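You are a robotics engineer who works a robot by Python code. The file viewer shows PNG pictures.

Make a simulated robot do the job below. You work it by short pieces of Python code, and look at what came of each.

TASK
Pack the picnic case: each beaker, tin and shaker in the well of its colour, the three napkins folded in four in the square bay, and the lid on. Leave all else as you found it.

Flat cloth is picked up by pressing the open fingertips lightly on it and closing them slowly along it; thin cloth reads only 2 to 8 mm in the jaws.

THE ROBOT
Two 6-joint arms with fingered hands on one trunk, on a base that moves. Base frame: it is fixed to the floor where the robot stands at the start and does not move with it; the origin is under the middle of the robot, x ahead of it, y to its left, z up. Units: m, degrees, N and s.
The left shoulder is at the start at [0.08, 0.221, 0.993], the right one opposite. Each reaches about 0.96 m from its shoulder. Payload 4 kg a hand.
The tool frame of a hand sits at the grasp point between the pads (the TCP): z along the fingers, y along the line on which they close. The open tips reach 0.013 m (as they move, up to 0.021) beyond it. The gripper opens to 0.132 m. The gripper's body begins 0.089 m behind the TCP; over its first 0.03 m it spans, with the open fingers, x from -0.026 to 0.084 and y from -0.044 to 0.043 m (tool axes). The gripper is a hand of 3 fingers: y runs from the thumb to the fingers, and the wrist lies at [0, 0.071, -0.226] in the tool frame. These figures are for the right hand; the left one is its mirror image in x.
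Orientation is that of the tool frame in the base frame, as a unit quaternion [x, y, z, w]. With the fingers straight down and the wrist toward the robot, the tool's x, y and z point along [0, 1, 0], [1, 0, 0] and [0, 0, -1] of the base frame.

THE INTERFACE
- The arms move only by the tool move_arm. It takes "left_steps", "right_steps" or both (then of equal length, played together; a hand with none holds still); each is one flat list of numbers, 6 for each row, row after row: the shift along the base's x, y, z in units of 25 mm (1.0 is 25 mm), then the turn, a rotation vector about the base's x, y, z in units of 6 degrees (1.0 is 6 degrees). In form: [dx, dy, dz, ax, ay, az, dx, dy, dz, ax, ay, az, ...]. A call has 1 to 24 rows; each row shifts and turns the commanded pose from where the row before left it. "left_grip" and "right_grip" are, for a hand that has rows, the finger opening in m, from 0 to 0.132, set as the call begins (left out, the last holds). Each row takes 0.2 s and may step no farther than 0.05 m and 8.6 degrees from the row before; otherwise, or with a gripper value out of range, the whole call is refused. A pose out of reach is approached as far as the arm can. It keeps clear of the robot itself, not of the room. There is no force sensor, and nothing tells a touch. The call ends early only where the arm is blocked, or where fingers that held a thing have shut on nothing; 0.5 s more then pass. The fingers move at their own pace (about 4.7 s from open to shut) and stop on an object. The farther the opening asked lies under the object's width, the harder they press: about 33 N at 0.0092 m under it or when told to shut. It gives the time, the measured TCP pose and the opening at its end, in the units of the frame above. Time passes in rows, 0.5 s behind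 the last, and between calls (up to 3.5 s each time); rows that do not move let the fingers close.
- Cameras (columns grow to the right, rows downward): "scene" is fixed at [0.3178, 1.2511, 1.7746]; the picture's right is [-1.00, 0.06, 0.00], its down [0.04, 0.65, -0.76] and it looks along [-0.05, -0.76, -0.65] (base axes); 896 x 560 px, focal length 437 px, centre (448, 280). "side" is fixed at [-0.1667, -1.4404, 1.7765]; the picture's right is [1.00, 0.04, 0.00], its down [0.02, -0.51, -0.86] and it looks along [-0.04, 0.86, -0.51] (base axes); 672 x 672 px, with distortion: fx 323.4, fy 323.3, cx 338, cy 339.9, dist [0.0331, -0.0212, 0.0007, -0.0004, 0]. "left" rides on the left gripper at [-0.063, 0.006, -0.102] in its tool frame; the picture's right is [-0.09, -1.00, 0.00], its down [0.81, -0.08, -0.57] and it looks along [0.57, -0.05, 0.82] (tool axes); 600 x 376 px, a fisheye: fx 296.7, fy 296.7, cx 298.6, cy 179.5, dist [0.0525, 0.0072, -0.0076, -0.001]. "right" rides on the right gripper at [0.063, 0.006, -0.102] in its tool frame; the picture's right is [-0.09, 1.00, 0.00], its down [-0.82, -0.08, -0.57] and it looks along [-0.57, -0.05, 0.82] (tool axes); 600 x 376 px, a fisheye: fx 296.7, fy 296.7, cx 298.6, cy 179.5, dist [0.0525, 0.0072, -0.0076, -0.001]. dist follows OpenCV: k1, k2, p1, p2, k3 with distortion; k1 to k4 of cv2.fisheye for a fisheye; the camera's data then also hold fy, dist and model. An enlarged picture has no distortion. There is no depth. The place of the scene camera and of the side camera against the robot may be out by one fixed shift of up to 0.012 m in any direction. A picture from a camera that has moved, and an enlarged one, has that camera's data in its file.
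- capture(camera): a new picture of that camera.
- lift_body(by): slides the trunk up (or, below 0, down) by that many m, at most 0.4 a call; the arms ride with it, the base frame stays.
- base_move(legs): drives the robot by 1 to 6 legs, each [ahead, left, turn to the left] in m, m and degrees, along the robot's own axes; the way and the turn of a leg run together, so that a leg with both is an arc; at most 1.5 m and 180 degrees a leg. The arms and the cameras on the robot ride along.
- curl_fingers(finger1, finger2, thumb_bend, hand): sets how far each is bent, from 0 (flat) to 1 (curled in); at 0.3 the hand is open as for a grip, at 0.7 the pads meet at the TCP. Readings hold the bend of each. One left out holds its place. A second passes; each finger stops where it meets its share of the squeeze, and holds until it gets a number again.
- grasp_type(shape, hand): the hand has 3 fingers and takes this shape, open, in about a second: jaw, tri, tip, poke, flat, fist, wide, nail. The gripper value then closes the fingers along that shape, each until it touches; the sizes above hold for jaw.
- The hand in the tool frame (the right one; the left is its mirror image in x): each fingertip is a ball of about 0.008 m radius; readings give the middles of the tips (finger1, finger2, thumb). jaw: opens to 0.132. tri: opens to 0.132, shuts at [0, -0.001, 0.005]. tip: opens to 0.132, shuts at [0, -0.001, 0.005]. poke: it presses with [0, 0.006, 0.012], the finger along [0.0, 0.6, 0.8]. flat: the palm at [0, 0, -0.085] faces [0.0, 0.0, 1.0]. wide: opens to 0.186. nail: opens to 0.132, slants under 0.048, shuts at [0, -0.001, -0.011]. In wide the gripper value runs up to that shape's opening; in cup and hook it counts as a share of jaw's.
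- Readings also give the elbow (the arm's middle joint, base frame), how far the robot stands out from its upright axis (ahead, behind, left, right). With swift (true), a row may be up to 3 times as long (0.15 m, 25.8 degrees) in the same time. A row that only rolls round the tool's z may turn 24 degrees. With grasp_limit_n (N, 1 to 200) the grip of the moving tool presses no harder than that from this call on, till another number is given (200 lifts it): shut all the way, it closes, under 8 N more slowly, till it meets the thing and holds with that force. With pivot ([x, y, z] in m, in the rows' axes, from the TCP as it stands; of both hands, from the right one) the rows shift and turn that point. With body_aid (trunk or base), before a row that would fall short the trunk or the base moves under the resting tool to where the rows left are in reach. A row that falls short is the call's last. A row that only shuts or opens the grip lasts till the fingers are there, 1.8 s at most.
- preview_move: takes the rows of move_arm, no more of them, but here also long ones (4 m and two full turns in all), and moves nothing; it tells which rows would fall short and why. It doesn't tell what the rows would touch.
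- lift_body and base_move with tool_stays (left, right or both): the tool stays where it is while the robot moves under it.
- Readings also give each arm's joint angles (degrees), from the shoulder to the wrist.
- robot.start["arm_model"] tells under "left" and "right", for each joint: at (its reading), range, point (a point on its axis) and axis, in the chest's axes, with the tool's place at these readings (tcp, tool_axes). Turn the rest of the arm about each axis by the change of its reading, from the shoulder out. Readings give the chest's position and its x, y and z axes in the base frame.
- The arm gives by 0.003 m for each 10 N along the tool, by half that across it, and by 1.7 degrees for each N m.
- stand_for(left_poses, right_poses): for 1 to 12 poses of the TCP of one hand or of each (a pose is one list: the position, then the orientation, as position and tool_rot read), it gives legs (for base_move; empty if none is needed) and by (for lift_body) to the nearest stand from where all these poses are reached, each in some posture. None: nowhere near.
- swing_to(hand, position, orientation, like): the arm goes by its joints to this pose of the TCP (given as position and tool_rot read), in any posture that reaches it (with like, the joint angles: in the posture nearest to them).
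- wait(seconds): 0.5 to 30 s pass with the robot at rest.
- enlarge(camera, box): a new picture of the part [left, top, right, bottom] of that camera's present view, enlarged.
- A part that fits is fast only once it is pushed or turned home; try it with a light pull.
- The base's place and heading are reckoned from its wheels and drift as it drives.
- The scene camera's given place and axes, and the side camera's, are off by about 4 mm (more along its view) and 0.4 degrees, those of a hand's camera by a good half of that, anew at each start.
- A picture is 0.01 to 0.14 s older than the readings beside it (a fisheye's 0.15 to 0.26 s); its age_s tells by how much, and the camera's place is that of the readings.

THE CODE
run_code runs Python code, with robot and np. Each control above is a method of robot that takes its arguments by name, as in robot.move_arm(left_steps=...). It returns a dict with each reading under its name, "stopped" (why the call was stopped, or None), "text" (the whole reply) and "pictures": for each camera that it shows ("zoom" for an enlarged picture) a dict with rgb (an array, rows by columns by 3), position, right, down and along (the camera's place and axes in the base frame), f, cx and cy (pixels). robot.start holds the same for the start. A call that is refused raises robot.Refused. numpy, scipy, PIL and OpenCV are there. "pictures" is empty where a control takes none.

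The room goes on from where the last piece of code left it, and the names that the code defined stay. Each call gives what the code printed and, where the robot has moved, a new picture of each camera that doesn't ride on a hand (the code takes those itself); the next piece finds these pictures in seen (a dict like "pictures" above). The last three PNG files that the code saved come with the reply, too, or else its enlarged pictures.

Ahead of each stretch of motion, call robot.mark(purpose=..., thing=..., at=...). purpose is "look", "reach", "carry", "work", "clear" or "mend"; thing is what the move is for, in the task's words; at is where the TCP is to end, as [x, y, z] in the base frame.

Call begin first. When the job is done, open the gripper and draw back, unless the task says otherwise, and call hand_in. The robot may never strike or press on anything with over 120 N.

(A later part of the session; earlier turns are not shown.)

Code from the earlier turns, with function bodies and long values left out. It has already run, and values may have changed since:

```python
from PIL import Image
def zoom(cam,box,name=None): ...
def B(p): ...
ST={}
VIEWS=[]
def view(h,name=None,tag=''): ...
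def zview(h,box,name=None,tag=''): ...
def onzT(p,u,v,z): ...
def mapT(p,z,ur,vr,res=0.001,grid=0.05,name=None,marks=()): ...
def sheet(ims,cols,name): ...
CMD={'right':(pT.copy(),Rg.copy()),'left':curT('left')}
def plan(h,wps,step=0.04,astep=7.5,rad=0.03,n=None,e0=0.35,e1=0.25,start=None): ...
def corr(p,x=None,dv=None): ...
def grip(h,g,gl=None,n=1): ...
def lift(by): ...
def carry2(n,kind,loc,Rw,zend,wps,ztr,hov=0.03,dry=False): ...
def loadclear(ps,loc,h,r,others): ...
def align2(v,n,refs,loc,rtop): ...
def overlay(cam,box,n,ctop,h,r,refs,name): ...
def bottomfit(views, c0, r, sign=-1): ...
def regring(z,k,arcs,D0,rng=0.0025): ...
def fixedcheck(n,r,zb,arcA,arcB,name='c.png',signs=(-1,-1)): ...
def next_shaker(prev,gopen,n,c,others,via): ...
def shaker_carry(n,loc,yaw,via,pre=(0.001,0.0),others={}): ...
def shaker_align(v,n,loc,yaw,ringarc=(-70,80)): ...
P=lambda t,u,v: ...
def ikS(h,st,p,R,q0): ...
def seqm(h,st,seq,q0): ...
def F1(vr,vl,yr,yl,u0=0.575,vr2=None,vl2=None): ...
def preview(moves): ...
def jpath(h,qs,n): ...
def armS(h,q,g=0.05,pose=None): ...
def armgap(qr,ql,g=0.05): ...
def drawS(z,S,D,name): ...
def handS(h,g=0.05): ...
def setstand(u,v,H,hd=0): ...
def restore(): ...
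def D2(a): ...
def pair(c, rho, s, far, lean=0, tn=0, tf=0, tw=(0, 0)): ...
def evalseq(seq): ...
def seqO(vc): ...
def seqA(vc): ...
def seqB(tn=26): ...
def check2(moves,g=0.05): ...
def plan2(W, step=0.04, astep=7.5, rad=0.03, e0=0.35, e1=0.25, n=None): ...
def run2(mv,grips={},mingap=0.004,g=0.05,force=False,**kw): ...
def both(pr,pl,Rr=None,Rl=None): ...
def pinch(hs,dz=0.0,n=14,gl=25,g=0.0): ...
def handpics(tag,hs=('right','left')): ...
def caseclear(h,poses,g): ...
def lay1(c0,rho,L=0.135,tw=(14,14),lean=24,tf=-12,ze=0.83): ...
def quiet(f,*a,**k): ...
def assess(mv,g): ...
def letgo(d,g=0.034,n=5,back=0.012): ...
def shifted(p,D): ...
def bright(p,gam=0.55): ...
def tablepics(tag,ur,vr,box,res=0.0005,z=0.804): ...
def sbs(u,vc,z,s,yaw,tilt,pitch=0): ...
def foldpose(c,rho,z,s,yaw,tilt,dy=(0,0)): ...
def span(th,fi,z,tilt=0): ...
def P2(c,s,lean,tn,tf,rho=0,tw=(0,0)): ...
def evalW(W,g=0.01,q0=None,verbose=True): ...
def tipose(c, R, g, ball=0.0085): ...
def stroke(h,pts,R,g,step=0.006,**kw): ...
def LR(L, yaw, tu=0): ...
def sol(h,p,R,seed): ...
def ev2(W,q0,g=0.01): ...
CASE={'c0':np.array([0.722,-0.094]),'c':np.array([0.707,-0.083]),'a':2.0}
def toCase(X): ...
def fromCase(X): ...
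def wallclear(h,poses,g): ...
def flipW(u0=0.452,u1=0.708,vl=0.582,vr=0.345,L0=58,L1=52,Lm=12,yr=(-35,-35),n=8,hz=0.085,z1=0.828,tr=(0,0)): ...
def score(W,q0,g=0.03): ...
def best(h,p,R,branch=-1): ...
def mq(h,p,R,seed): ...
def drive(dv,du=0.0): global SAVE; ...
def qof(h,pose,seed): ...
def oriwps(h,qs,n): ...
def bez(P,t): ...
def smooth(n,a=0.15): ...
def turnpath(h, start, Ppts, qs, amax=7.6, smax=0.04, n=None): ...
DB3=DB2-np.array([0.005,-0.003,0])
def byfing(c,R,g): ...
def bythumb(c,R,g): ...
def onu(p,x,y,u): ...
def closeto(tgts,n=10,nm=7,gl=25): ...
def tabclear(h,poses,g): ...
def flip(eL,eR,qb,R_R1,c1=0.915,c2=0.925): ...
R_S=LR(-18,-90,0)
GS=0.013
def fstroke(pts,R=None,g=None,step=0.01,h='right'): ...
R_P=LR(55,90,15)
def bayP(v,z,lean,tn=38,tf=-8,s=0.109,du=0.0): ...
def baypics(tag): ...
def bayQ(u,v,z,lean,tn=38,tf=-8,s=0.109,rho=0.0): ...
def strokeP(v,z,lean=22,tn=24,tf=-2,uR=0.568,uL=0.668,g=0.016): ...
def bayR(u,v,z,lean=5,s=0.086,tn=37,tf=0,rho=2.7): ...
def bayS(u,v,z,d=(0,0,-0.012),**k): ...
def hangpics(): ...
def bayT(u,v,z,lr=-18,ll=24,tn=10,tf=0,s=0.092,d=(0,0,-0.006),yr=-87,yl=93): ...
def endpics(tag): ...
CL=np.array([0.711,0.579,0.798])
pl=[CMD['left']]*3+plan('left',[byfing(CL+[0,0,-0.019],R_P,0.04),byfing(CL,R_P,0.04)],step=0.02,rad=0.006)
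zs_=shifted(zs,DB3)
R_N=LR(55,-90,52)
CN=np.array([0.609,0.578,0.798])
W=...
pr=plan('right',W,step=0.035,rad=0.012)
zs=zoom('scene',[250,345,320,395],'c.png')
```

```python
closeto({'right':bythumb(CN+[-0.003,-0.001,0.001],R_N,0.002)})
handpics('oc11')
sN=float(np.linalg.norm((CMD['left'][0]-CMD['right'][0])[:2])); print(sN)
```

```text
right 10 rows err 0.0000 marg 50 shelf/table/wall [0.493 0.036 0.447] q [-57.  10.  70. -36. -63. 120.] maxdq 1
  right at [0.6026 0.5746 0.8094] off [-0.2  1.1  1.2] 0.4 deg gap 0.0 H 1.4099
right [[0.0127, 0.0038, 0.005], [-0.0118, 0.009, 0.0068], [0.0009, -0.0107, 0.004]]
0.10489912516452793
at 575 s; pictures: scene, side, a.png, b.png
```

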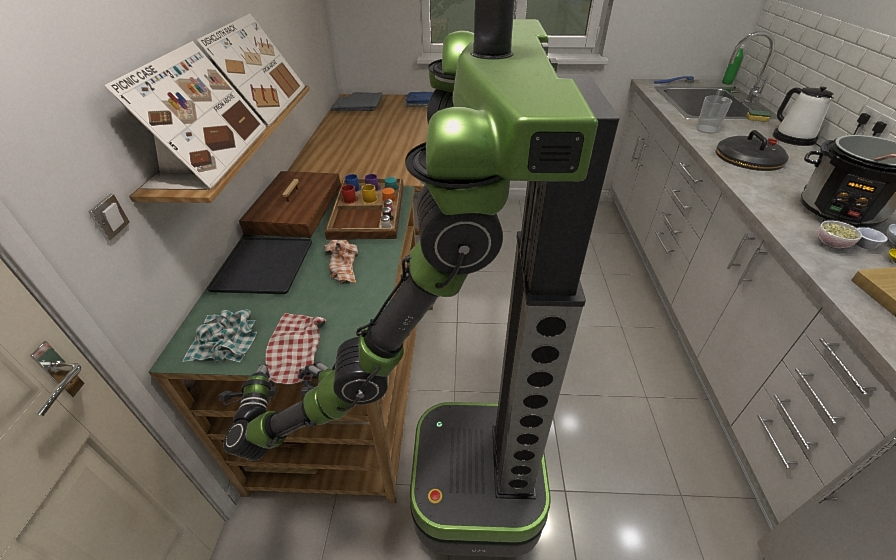

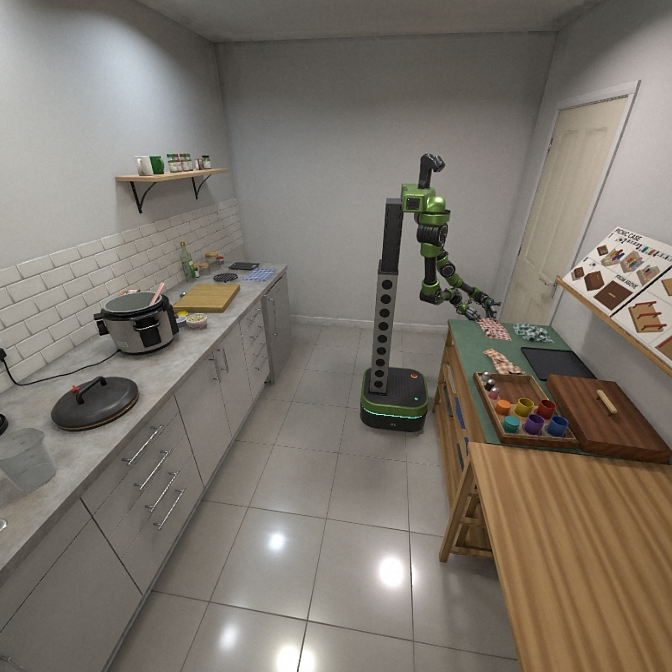

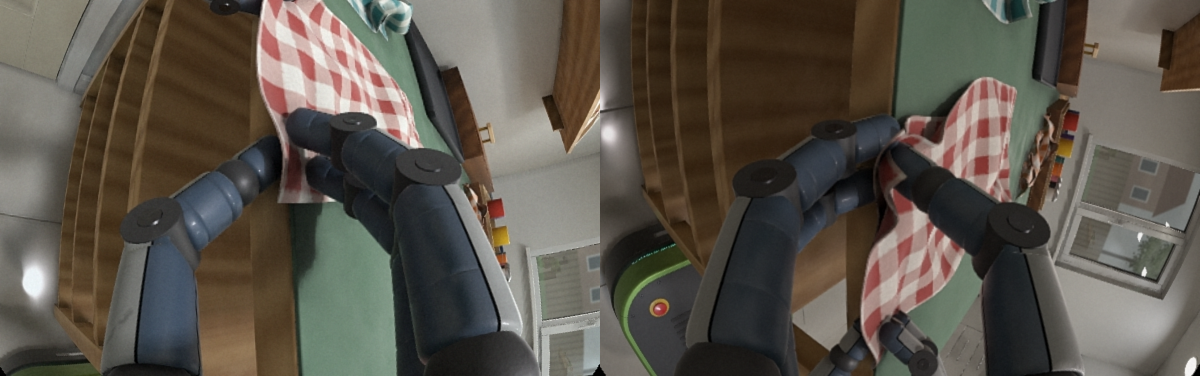

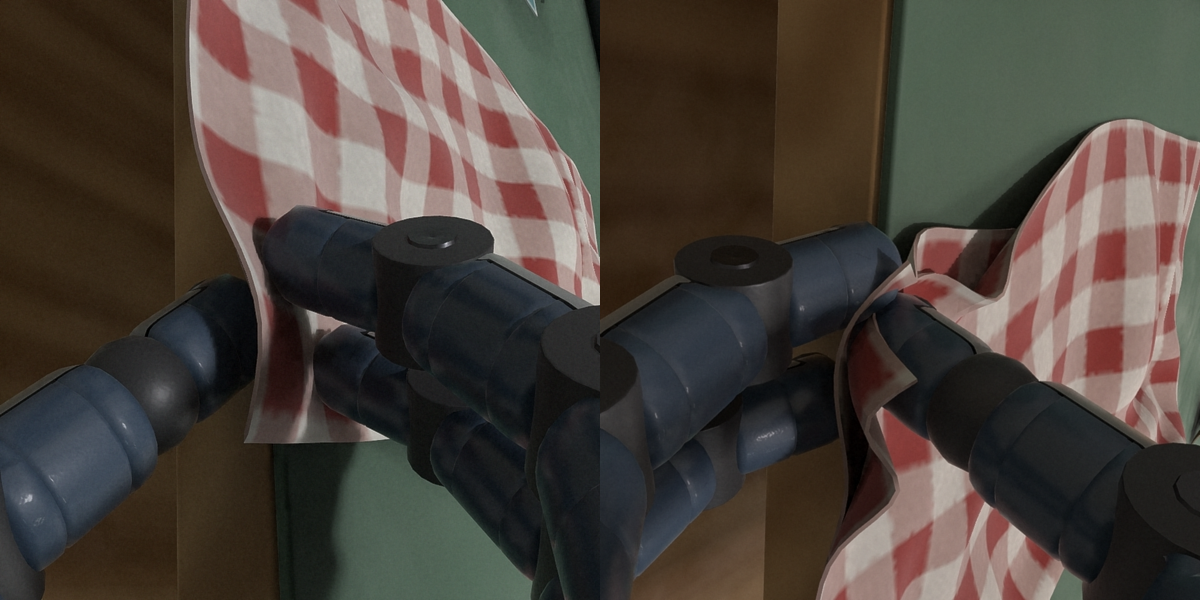

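```python
robot.mark(purpose='carry',thing='red napkin',at=B(np.array([0.69,-0.05,1.13])).tolist())
lift(0.085); SAVE={k:ST[k] for k in ('chest position','chest axes')}
W=[P2([0.653,0.51,0.985],0.106,32,46,-12),P2([0.645,0.40,1.13],0.107,5,40,-9)]
mv=plan2(W,step=0.04,rad=0.05)
run2(mv,{},g=0.004)
A=[view(h,None,'hang') for h in ('right','left')]; sheet([Image.fromarray(a['rgb']) for a in A],2,'a.png')
z1=zview('left',[200,40,360,200],'b.png'); zd=zoom('side',[450,250,540,350],'c.png')
```

```text
right off [-0.1  2.1 -1. ]
left off [ 0.1  2.2 -0.7]
right 10 rows err 0.0000 marg 7 shelf/table/wall [0.266 0.116 0.436] q [-13. -10. 140.  27. -86.  96.] maxdq 11
left 10 rows err 0.0001 marg 23 shelf/table/wall [0.123 0.153 0.261] q [-27.  30.  93.  35. -92. 125.] maxdq 14
arm gap 0.032 at row 9 (np.int64(55), np.int64(63))
right 10 rows err 0.0000 marg 7 shelf/table/wall [0.266 0.116 0.436] q [-13. -10. 140.  27. -86.  96.] maxdq 11
left 10 rows err 0.0001 marg 23 shelf/table/wall [0.123 0.153 0.261] q [-27.  30.  93.  35. -92. 125.] maxdq 14
  right at [0.5921 0.4022 1.13  ] off [0.6 2.2 0. ] 0.3 deg gap 0.0 H 1.4947
  left at [0.6984 0.4019 1.1294] off [-0.1  1.9 -0.6] 0.3 deg gap 0.0 H 1.4947
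at 581 s; pictures: scene, side, a.png, b.png, c.png
```

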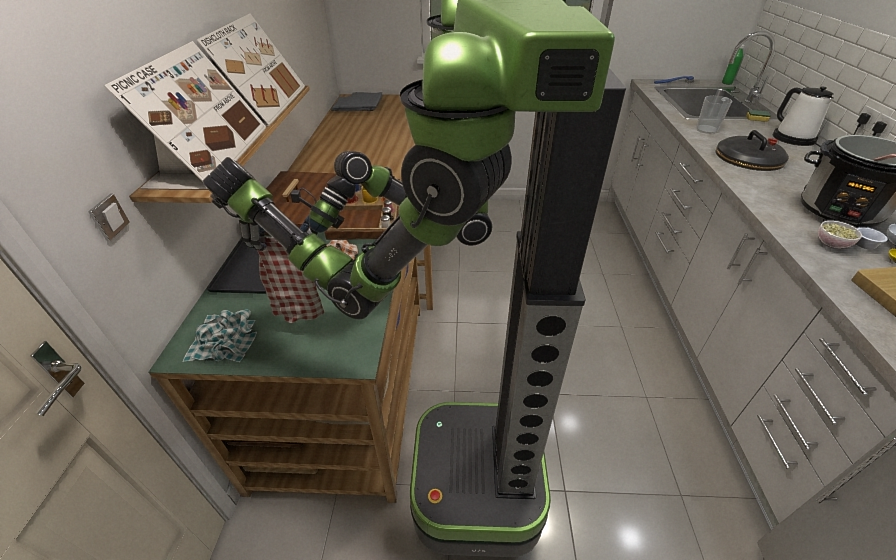

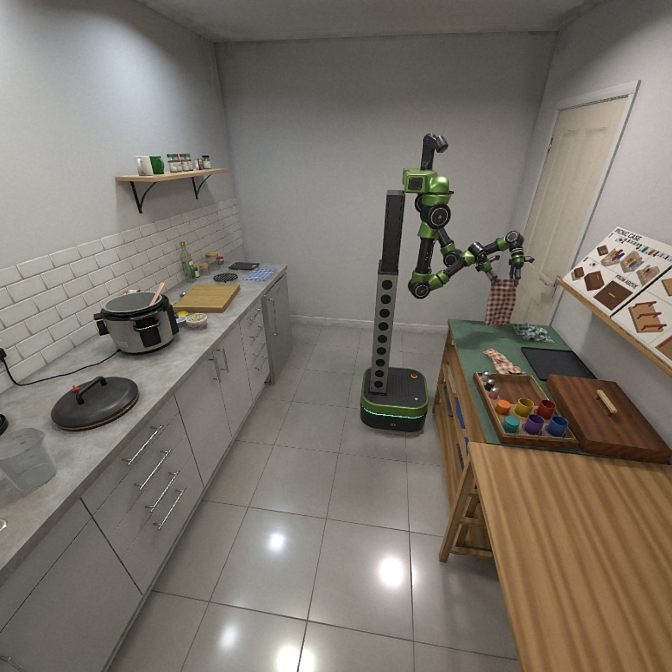

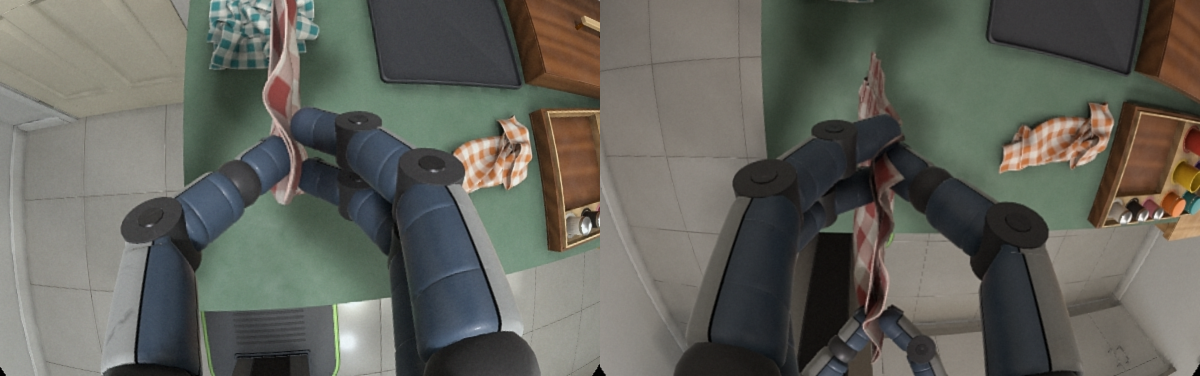

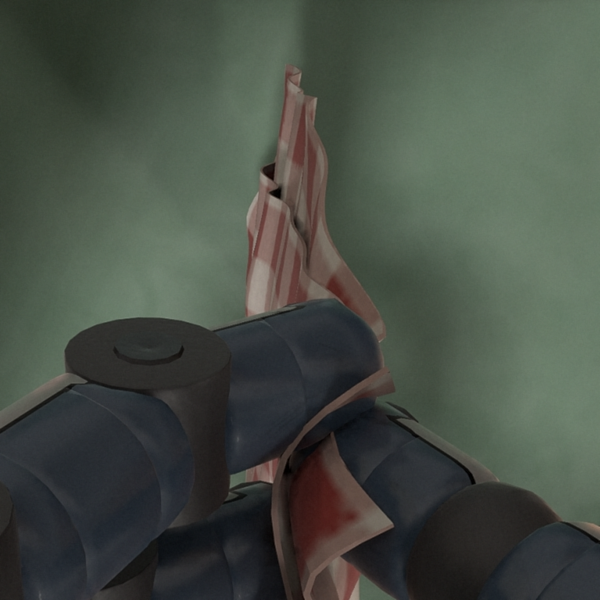

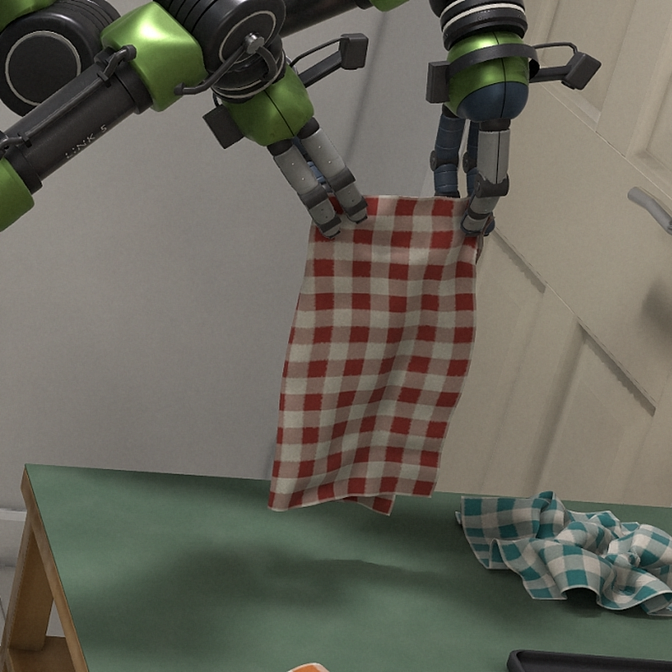

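```python
drive(-0.452,-0.015)
A=[view(h,None,'hang2') for h in ('right','left')]; sheet([Image.fromarray(a['rgb']) for a in A],2,'a.png')
sheet([mapT(corr(a),0.843,(0.42,0.78),(-0.36,0.0),res=0.0006) for a in A],2,'b.png')
zd=zoom('side',[465,290,585,410]); zs=zoom('scene',[280,150,420,255]); sheet([Image.fromarray(zd['rgb']),Image.fromarray(zs['rgb']).resize((672,420))],2,'c.png')
```

```text
[0.1075, 0.0454, -5.5] [0.1041 0.052  1.4947] {'right': [0.58, -0.05, 1.13], 'left': [0.687, -0.05, 1.13]}
at 586 s; pictures: scene, side, a.png, b.png, c.png
```

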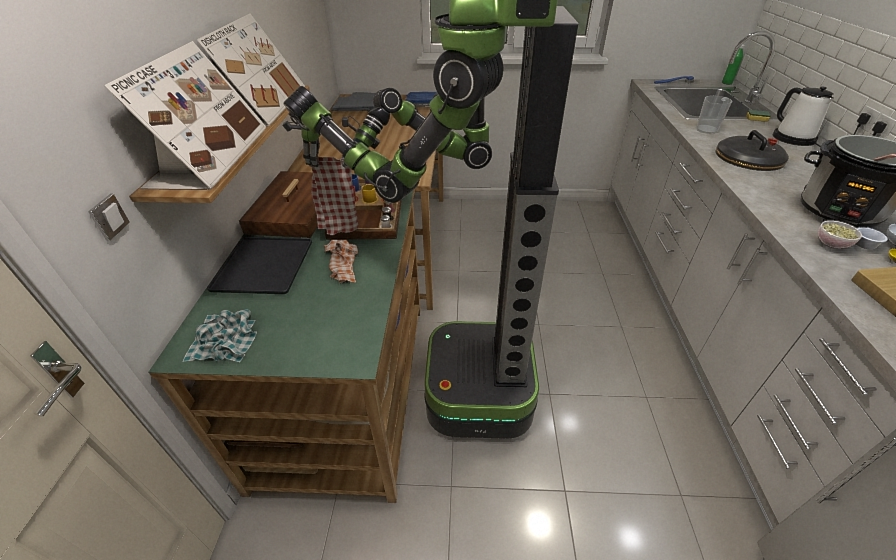

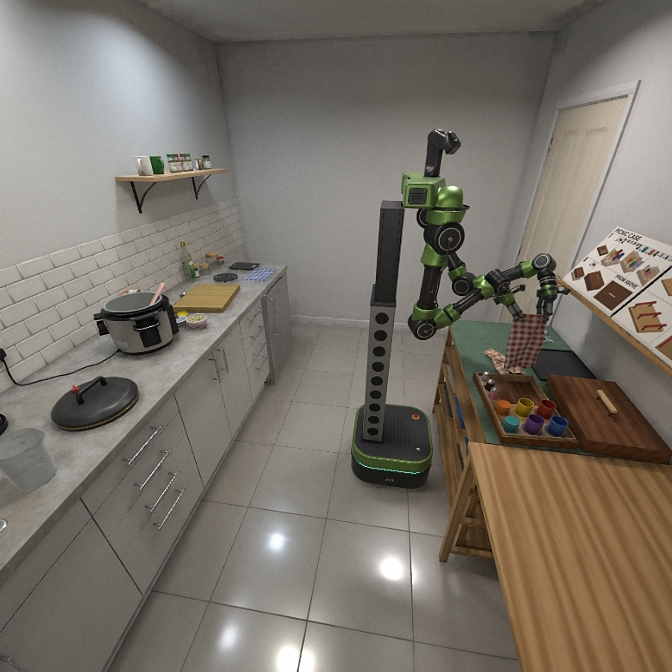

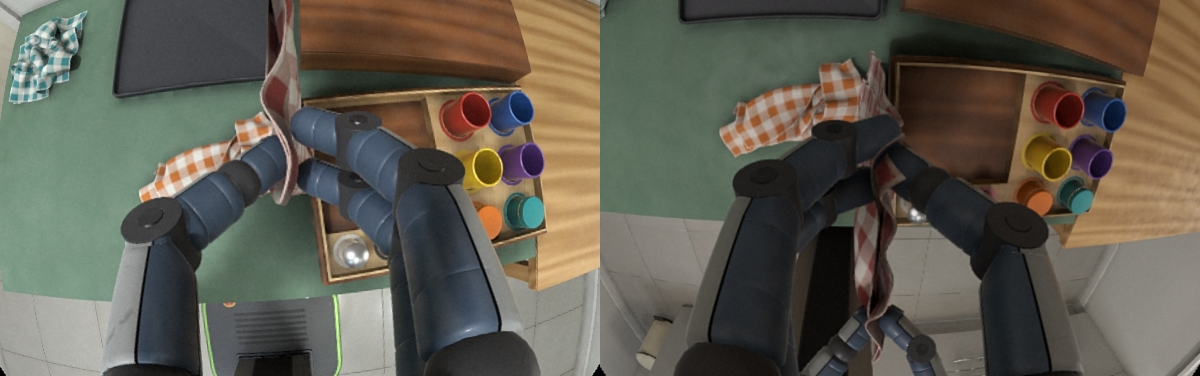

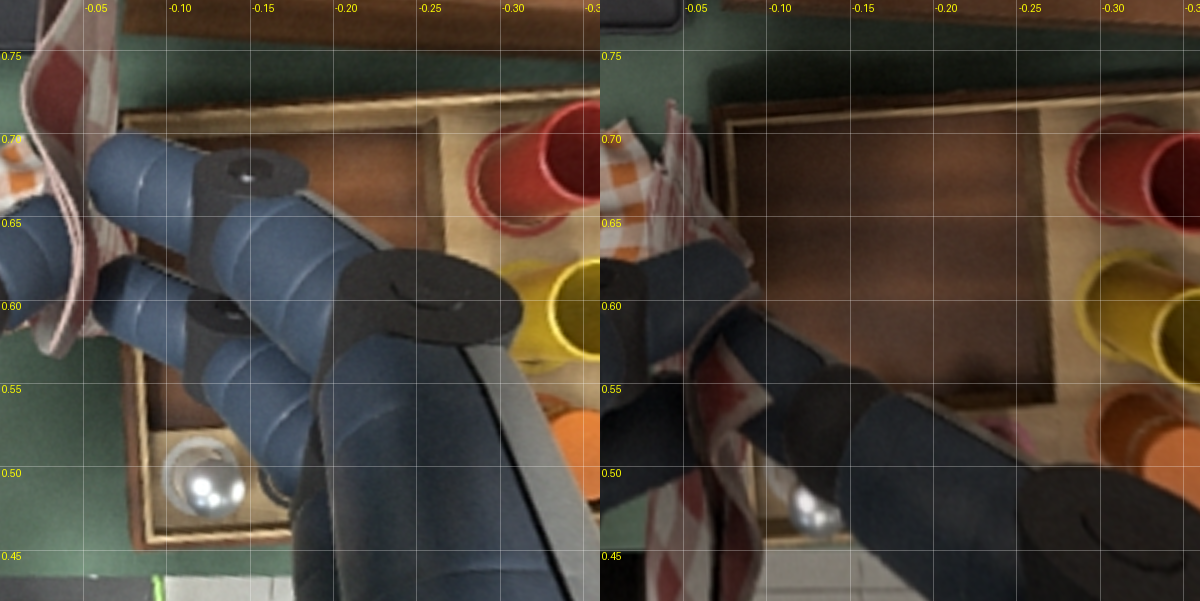

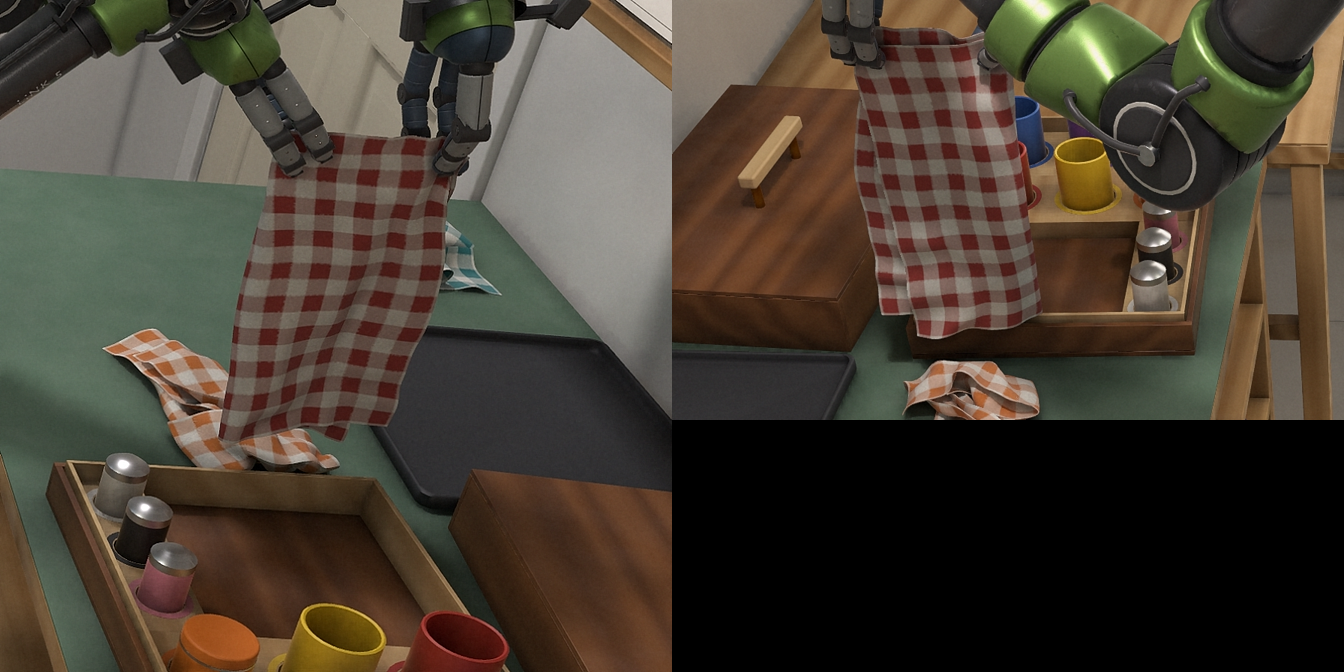

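```python
CASE['c']=np.array([0.709,-0.0765]); CASE['a']=3.0
def bayP(v,z,lean,tn=40,tf=-9,s=0.107,du=0.0): return P2([0.610+du+(-0.184-v)*0.05,v,z],s,lean,tn,tf,rho=3.0)
W=[bayP(-0.050,1.122,5,du=0.002),bayP(-0.055,1.082,5,du=0.002),bayP(-0.107,1.058,5),bayP(-0.175,1.040,5)]
mv=plan2(W,step=0.022,rad=0.008)
run2(mv,{},g=0.004)
lift(-0.035); SAVE={k:ST[k] for k in ('chest position','chest axes')}
mv=plan2([bayP(-0.212,0.988,6),bayP(-0.247,0.968,8),bayP(-0.276,0.962,8)],step=0.016,rad=0.02)
run2(mv,{},g=0.004)
A,zs,zd=baypics('lay8')
sheet([mapT(corr(a),0.807,(0.48,0.74),(-0.32,-0.06),res=0.00044) for a in A],2,'b.png')
```

```text
right 11 rows err 0.0000 marg 5 shelf/table/wall [0.271 0.285 0.457] q [ 18. -20. 131.  46. -90.  62.] maxdq 5
left 11 rows err 0.0001 marg 23 shelf/table/wall [0.099 0.296 0.284] q [-39.  32.  74.  28. -70. 128.] maxdq 4
arm gap 0.032 at row 10 (np.int64(55), np.int64(63))
right 11 rows err 0.0000 marg 5 shelf/table/wall [0.271 0.285 0.457] q [ 18. -20. 131.  46. -90.  62.] maxdq 5
left 11 rows err 0.0001 marg 23 shelf/table/wall [0.099 0.296 0.284] q [-39.  32.  74.  28. -70. 128.] maxdq 4
  right at [ 0.556  -0.1764  1.04  ] off [-0.1  1.4  0. ] 0.2 deg gap 0.0 H 1.4947
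  left at [ 0.6626 -0.1713  1.0399] off [-0.3  0.9 -0.1] 0.5 deg gap 0.0 H 1.4947
right off [0.  1.6 0.6]
left off [-0.2  0.7  0.4]
right 10 rows err 0.0001 marg 17 shelf/table/wall [0.286 0.206 0.467] q [ 35. -14. 119.  48. -98.  45.] maxdq 2
left 10 rows err 0.0000 marg 41 shelf/table/wall [0.12  0.231 0.294] q [-45.  45.  43.  33. -49. 122.] maxdq 5
arm gap 0.032 at row 6 (np.int64(55), np.int64(63))
right 10 rows err 0.0001 marg 17 shelf/table/wall [0.286 0.206 0.467] q [ 35. -14. 119.  48. -98.  45.] maxdq 2
left 10 rows err 0.0000 marg 41 shelf/table/wall [0.12  0.231 0.294] q [-45.  45.  43.  33. -49. 122.] maxdq 5
  right at [ 0.5611 -0.2771  0.9618] off [-0.   1.7 -0.2] 0.2 deg gap 0.0 H 1.4604
  left at [ 0.6679 -0.2724  0.9616] off [-0.1  0.8 -0.4] 0.2 deg gap 0.0 H 1.4604
at 593 s; pictures: scene, side, a.png, c.png, b.png
```

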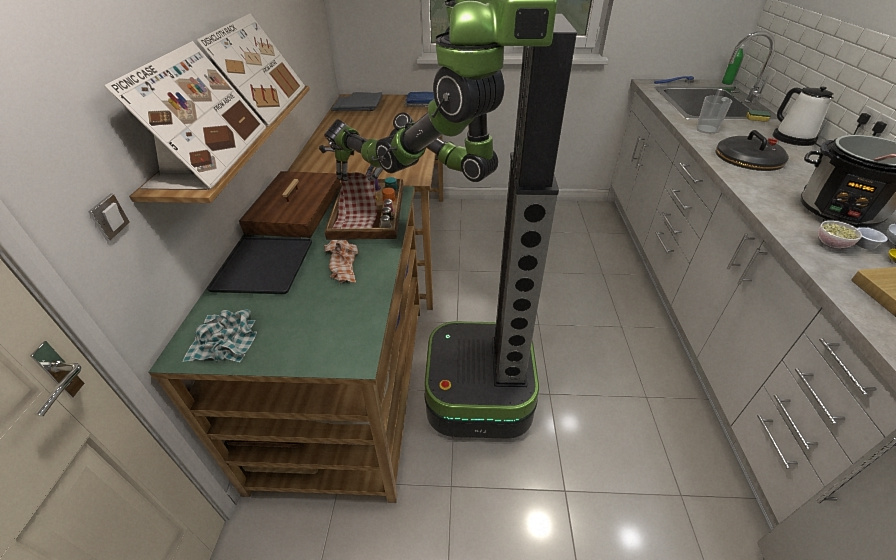

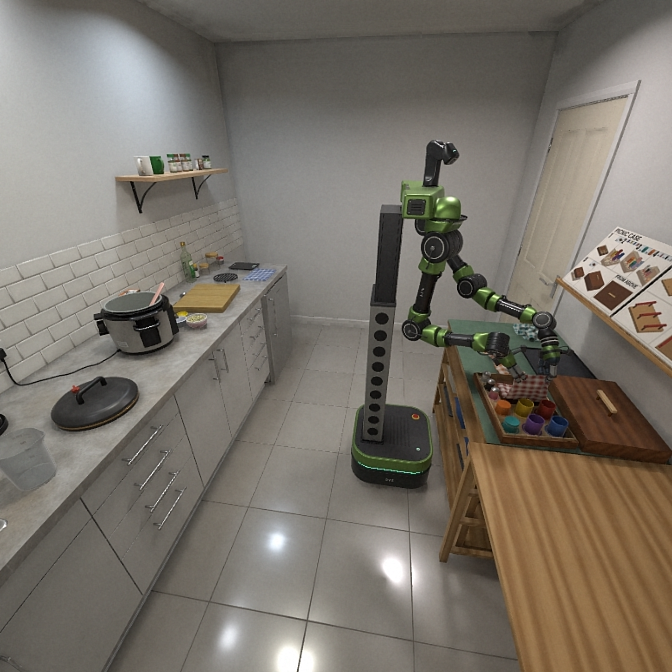

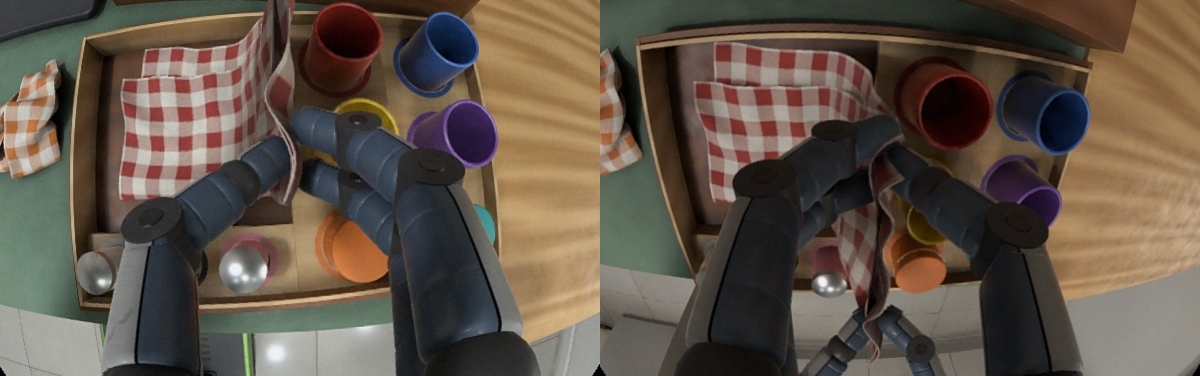

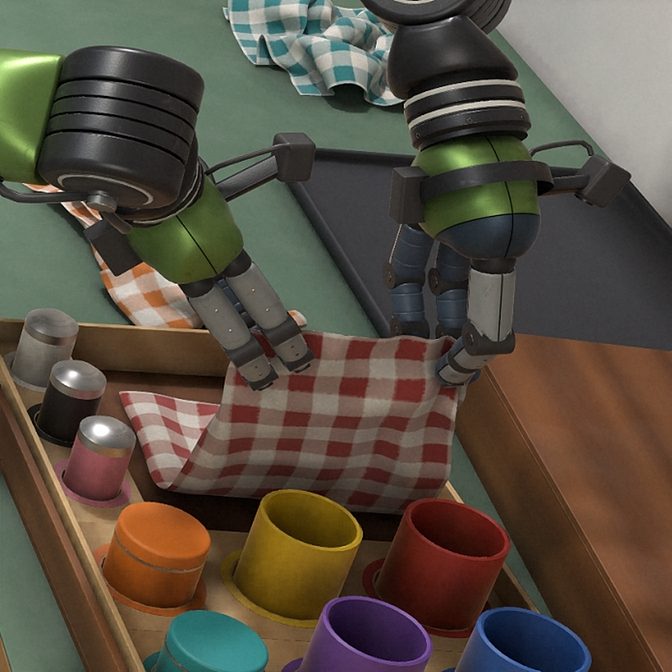

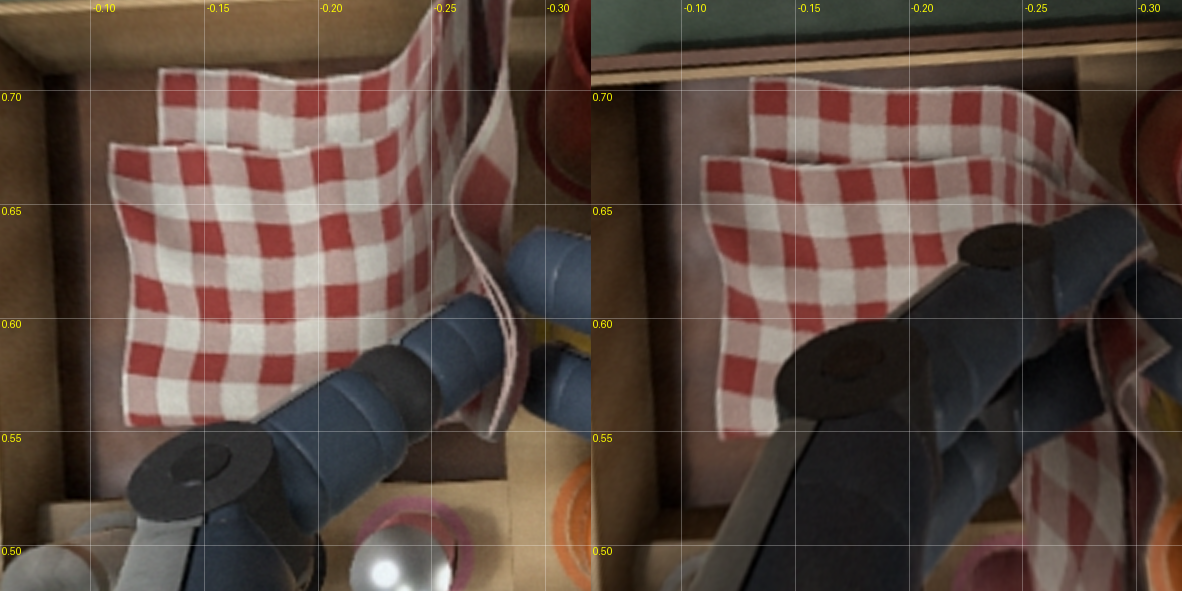

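```python
def bayQ(u,v,z,lean,tn=40,tf=-7,s=0.107,rho=0.0): return P2([u,v,z],s,lean,tn,tf,rho=rho)
W=[bayQ(0.617,-0.283,0.922,10,rho=2),bayQ(0.618,-0.242,0.908,12,rho=1),bayQ(0.619,-0.19,0.888,12),bayQ(0.619,-0.152,0.862,10),bayQ(0.619,-0.143,0.846,8,tf=-6)]
mv=plan2(W,step=0.022,rad=0.012)
print([wallclear(h,mv[h],0.004) for h in mv],[wallclear(h,mv[h][-1:],0.022) for h in mv])
run2(mv,{},g=0.004)
A,zs,zd=baypics('lay9')
sheet([mapT(corr(a),0.812,(0.48,0.74),(-0.32,-0.06),res=0.00044) for a in A],2,'b.png')
```

```text
[(0.008, 'black'), (0.0085, 'box1')] [(0.0068, 'box3'), (0.008, 'box1')]
right 12 rows err 0.0000 marg 19 shelf/table/wall [0.292 0.09  0.462] q [  6. -21. 106.  44. -60.  53.] maxdq 5
left 12 rows err 0.0001 marg 22 shelf/table/wall [0.14  0.116 0.282] q [-34.  34.  44.  46. -52. 101.] maxdq 9
arm gap 0.033 at row 0 (np.int64(55), np.int64(63))
right 12 rows err 0.0000 marg 19 shelf/table/wall [0.292 0.09  0.462] q [  6. -21. 106.  44. -60.  53.] maxdq 5
left 12 rows err 0.0001 marg 22 shelf/table/wall [0.14  0.116 0.282] q [-34.  34.  44.  46. -52. 101.] maxdq 9
  right at [ 0.5649 -0.1415  0.8458] off [-0.6  1.5 -0.2] 0.1 deg gap 0.0 H 1.4604
  left at [ 0.6715 -0.1411  0.8464] off [-1.   1.9  0.4] 0.1 deg gap 0.0 H 1.4604
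at 596 s; pictures: scene, side, a.png, c.png, b.png
```

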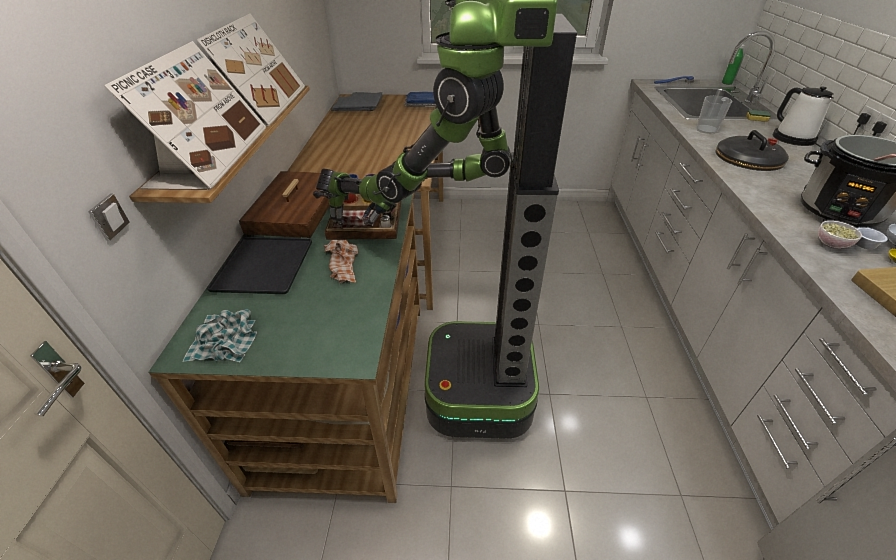

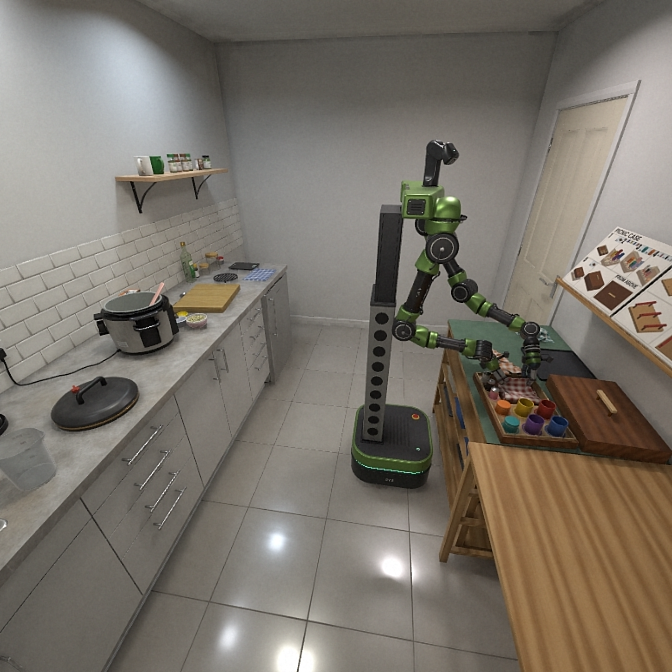

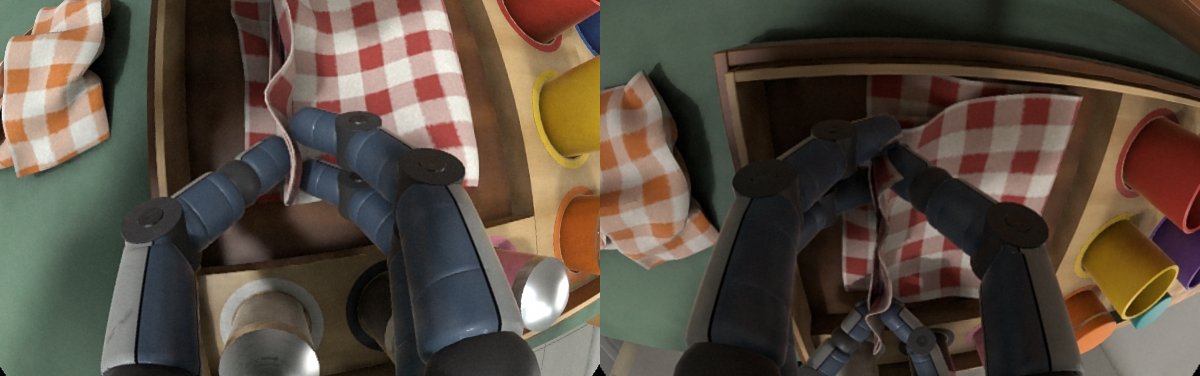

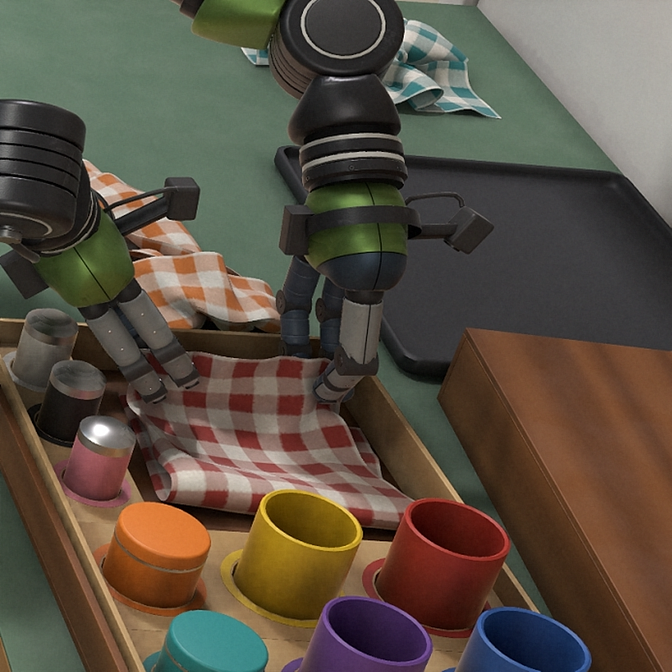

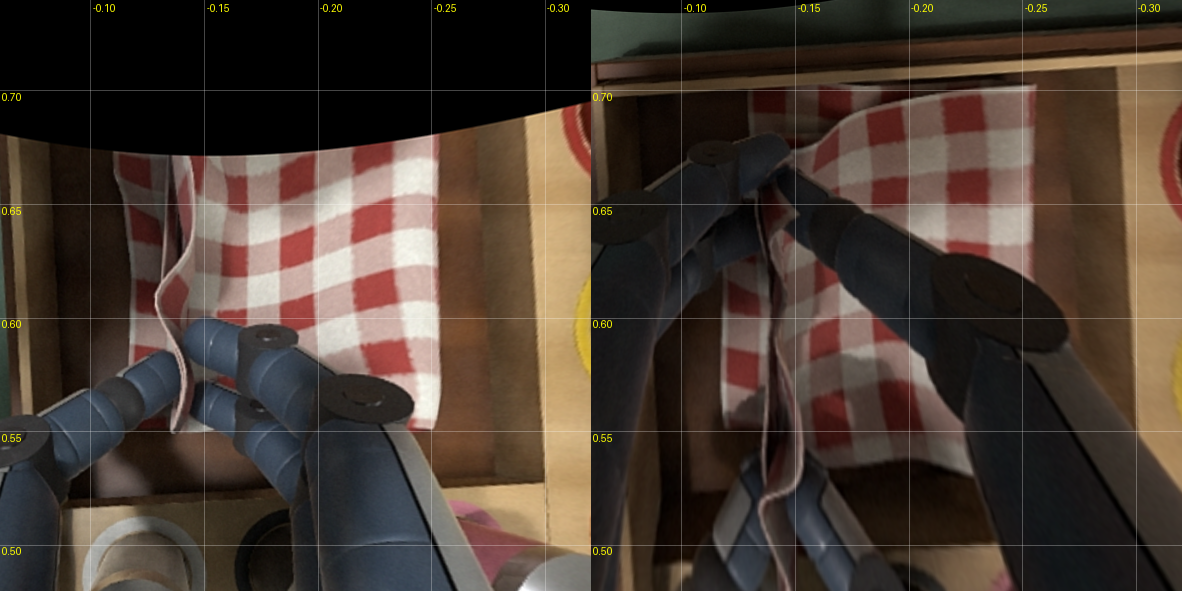

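```python
robot.mark(purpose='clear',thing='red napkin',at=B(bayQ(0.619,-0.146,0.92,8)['left'][0]).tolist())
grip(['right','left'],0.022,n=2)
handpics('rel1')
zd=zoom('side',[485,355,555,415],'c.png')
```

```text
right gap 0.0233 [[0.0123, 0.0191, 0.0043], [-0.0121, 0.0195, 0.0045], [0.0004, -0.0203, 0.0042]] off [-0.8  1.6 -0.2]
  left gap 0.0233 [[-0.0121, 0.0189, 0.0053], [0.0117, 0.0195, 0.0046], [-0.0002, -0.0193, 0.0045]] off [-0.8  1.9  0.6]
at 597 s; pictures: scene, side, a.png, b.png, c.png
```

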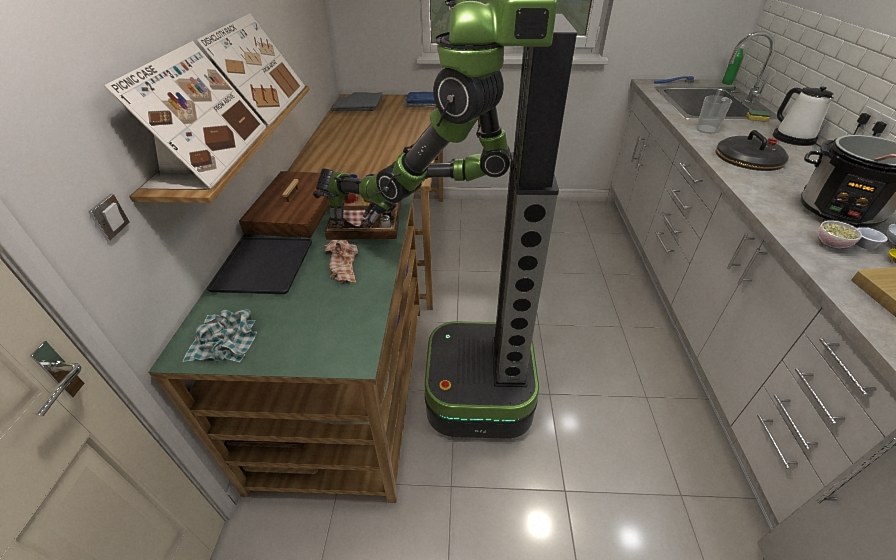

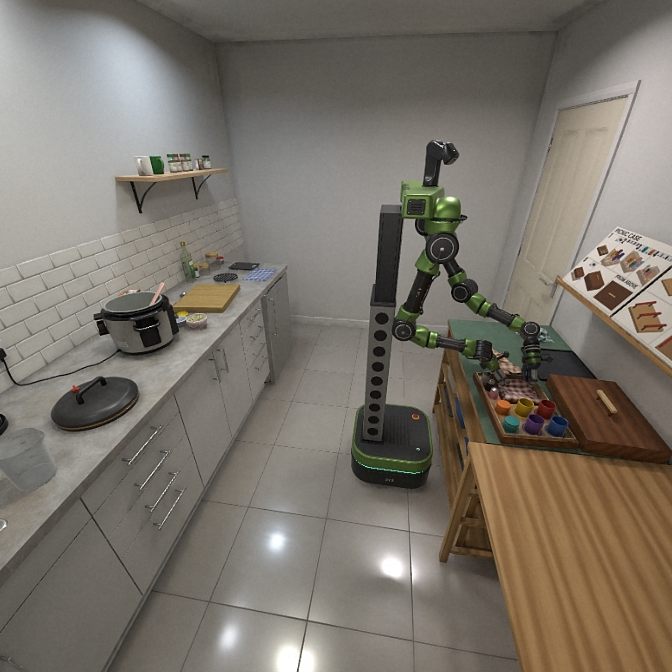

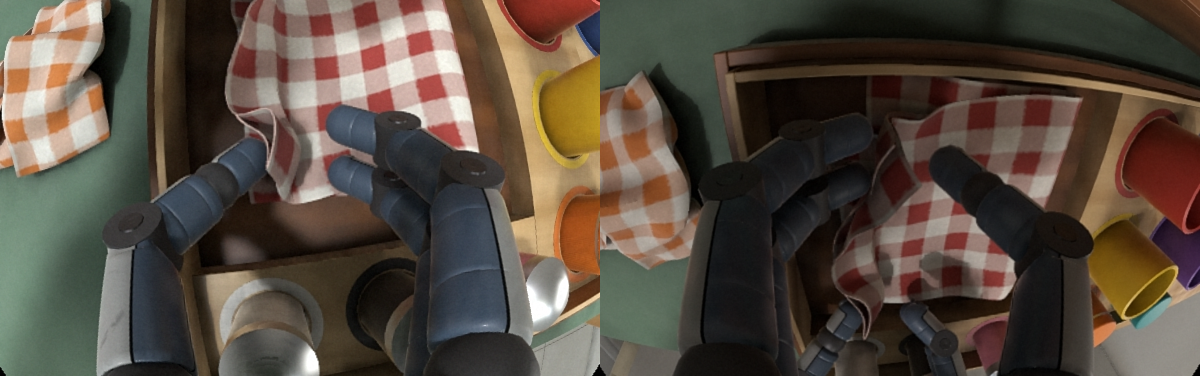

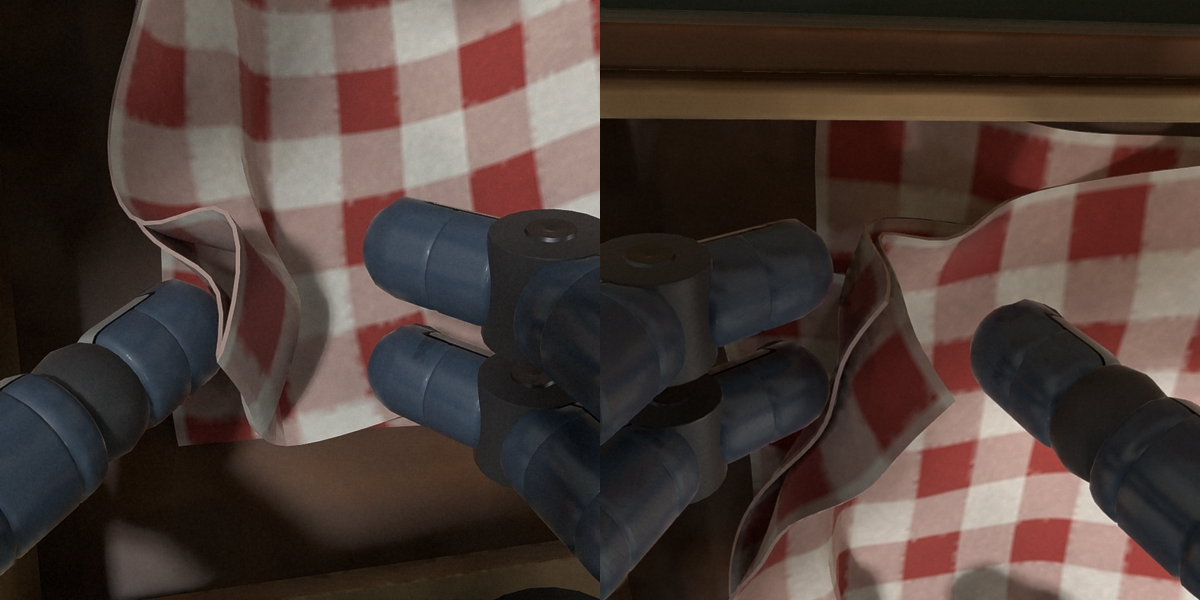

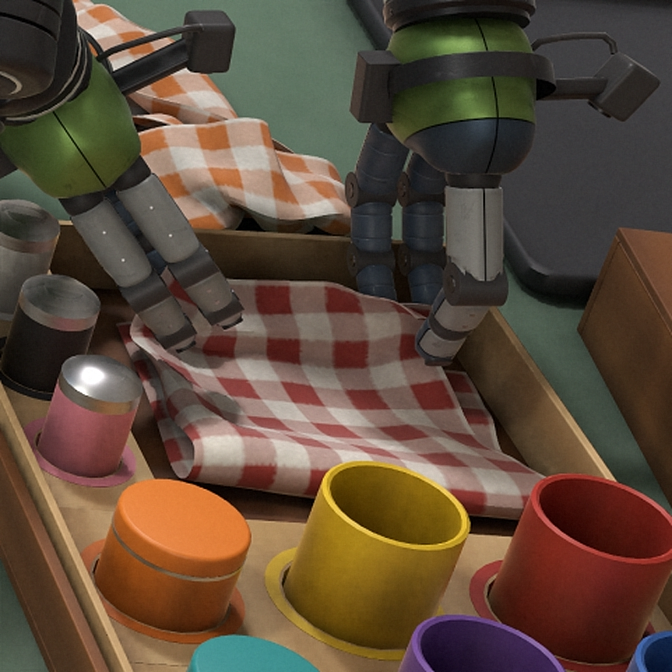

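```python
mv=plan2([bayQ(0.619,-0.141,0.872,8,tf=-6),bayQ(0.615,-0.125,0.93,8,tf=-6)],step=0.018,rad=0.01)
run2(mv,{},g=0.022)
A,zs,zd=baypics('lay10')
sheet([mapT(corr(a),0.810,(0.48,0.74),(-0.32,-0.06),res=0.00044) for a in A],2,'b.png')
```

```text
right 7 rows err 0.0000 marg 26 shelf/table/wall [0.299 0.099 0.462] q [  1. -23. 121.  38. -67.  66.] maxdq 3
left 7 rows err 0.0001 marg 44 shelf/table/wall [0.139 0.125 0.282] q [-33.  28.  68.  39. -66. 114.] maxdq 5
arm gap 0.038 at row 0 (np.int64(55), np.int64(63))
right 7 rows err 0.0000 marg 26 shelf/table/wall [0.299 0.099 0.462] q [  1. -23. 121.  38. -67.  66.] maxdq 3
left 7 rows err 0.0001 marg 44 shelf/table/wall [0.139 0.125 0.282] q [-33.  28.  68.  39. -66. 114.] maxdq 5
  right at [ 0.5613 -0.1232  0.9303] off [-0.2  1.8  0.3] 0.2 deg gap 0.0233 H 1.4604
  left at [ 0.6682 -0.1225  0.93  ] off [-0.3  2.5  0. ] 0.1 deg gap 0.0233 H 1.4604
at 599 s; pictures: scene, side, a.png, c.png, b.png
```

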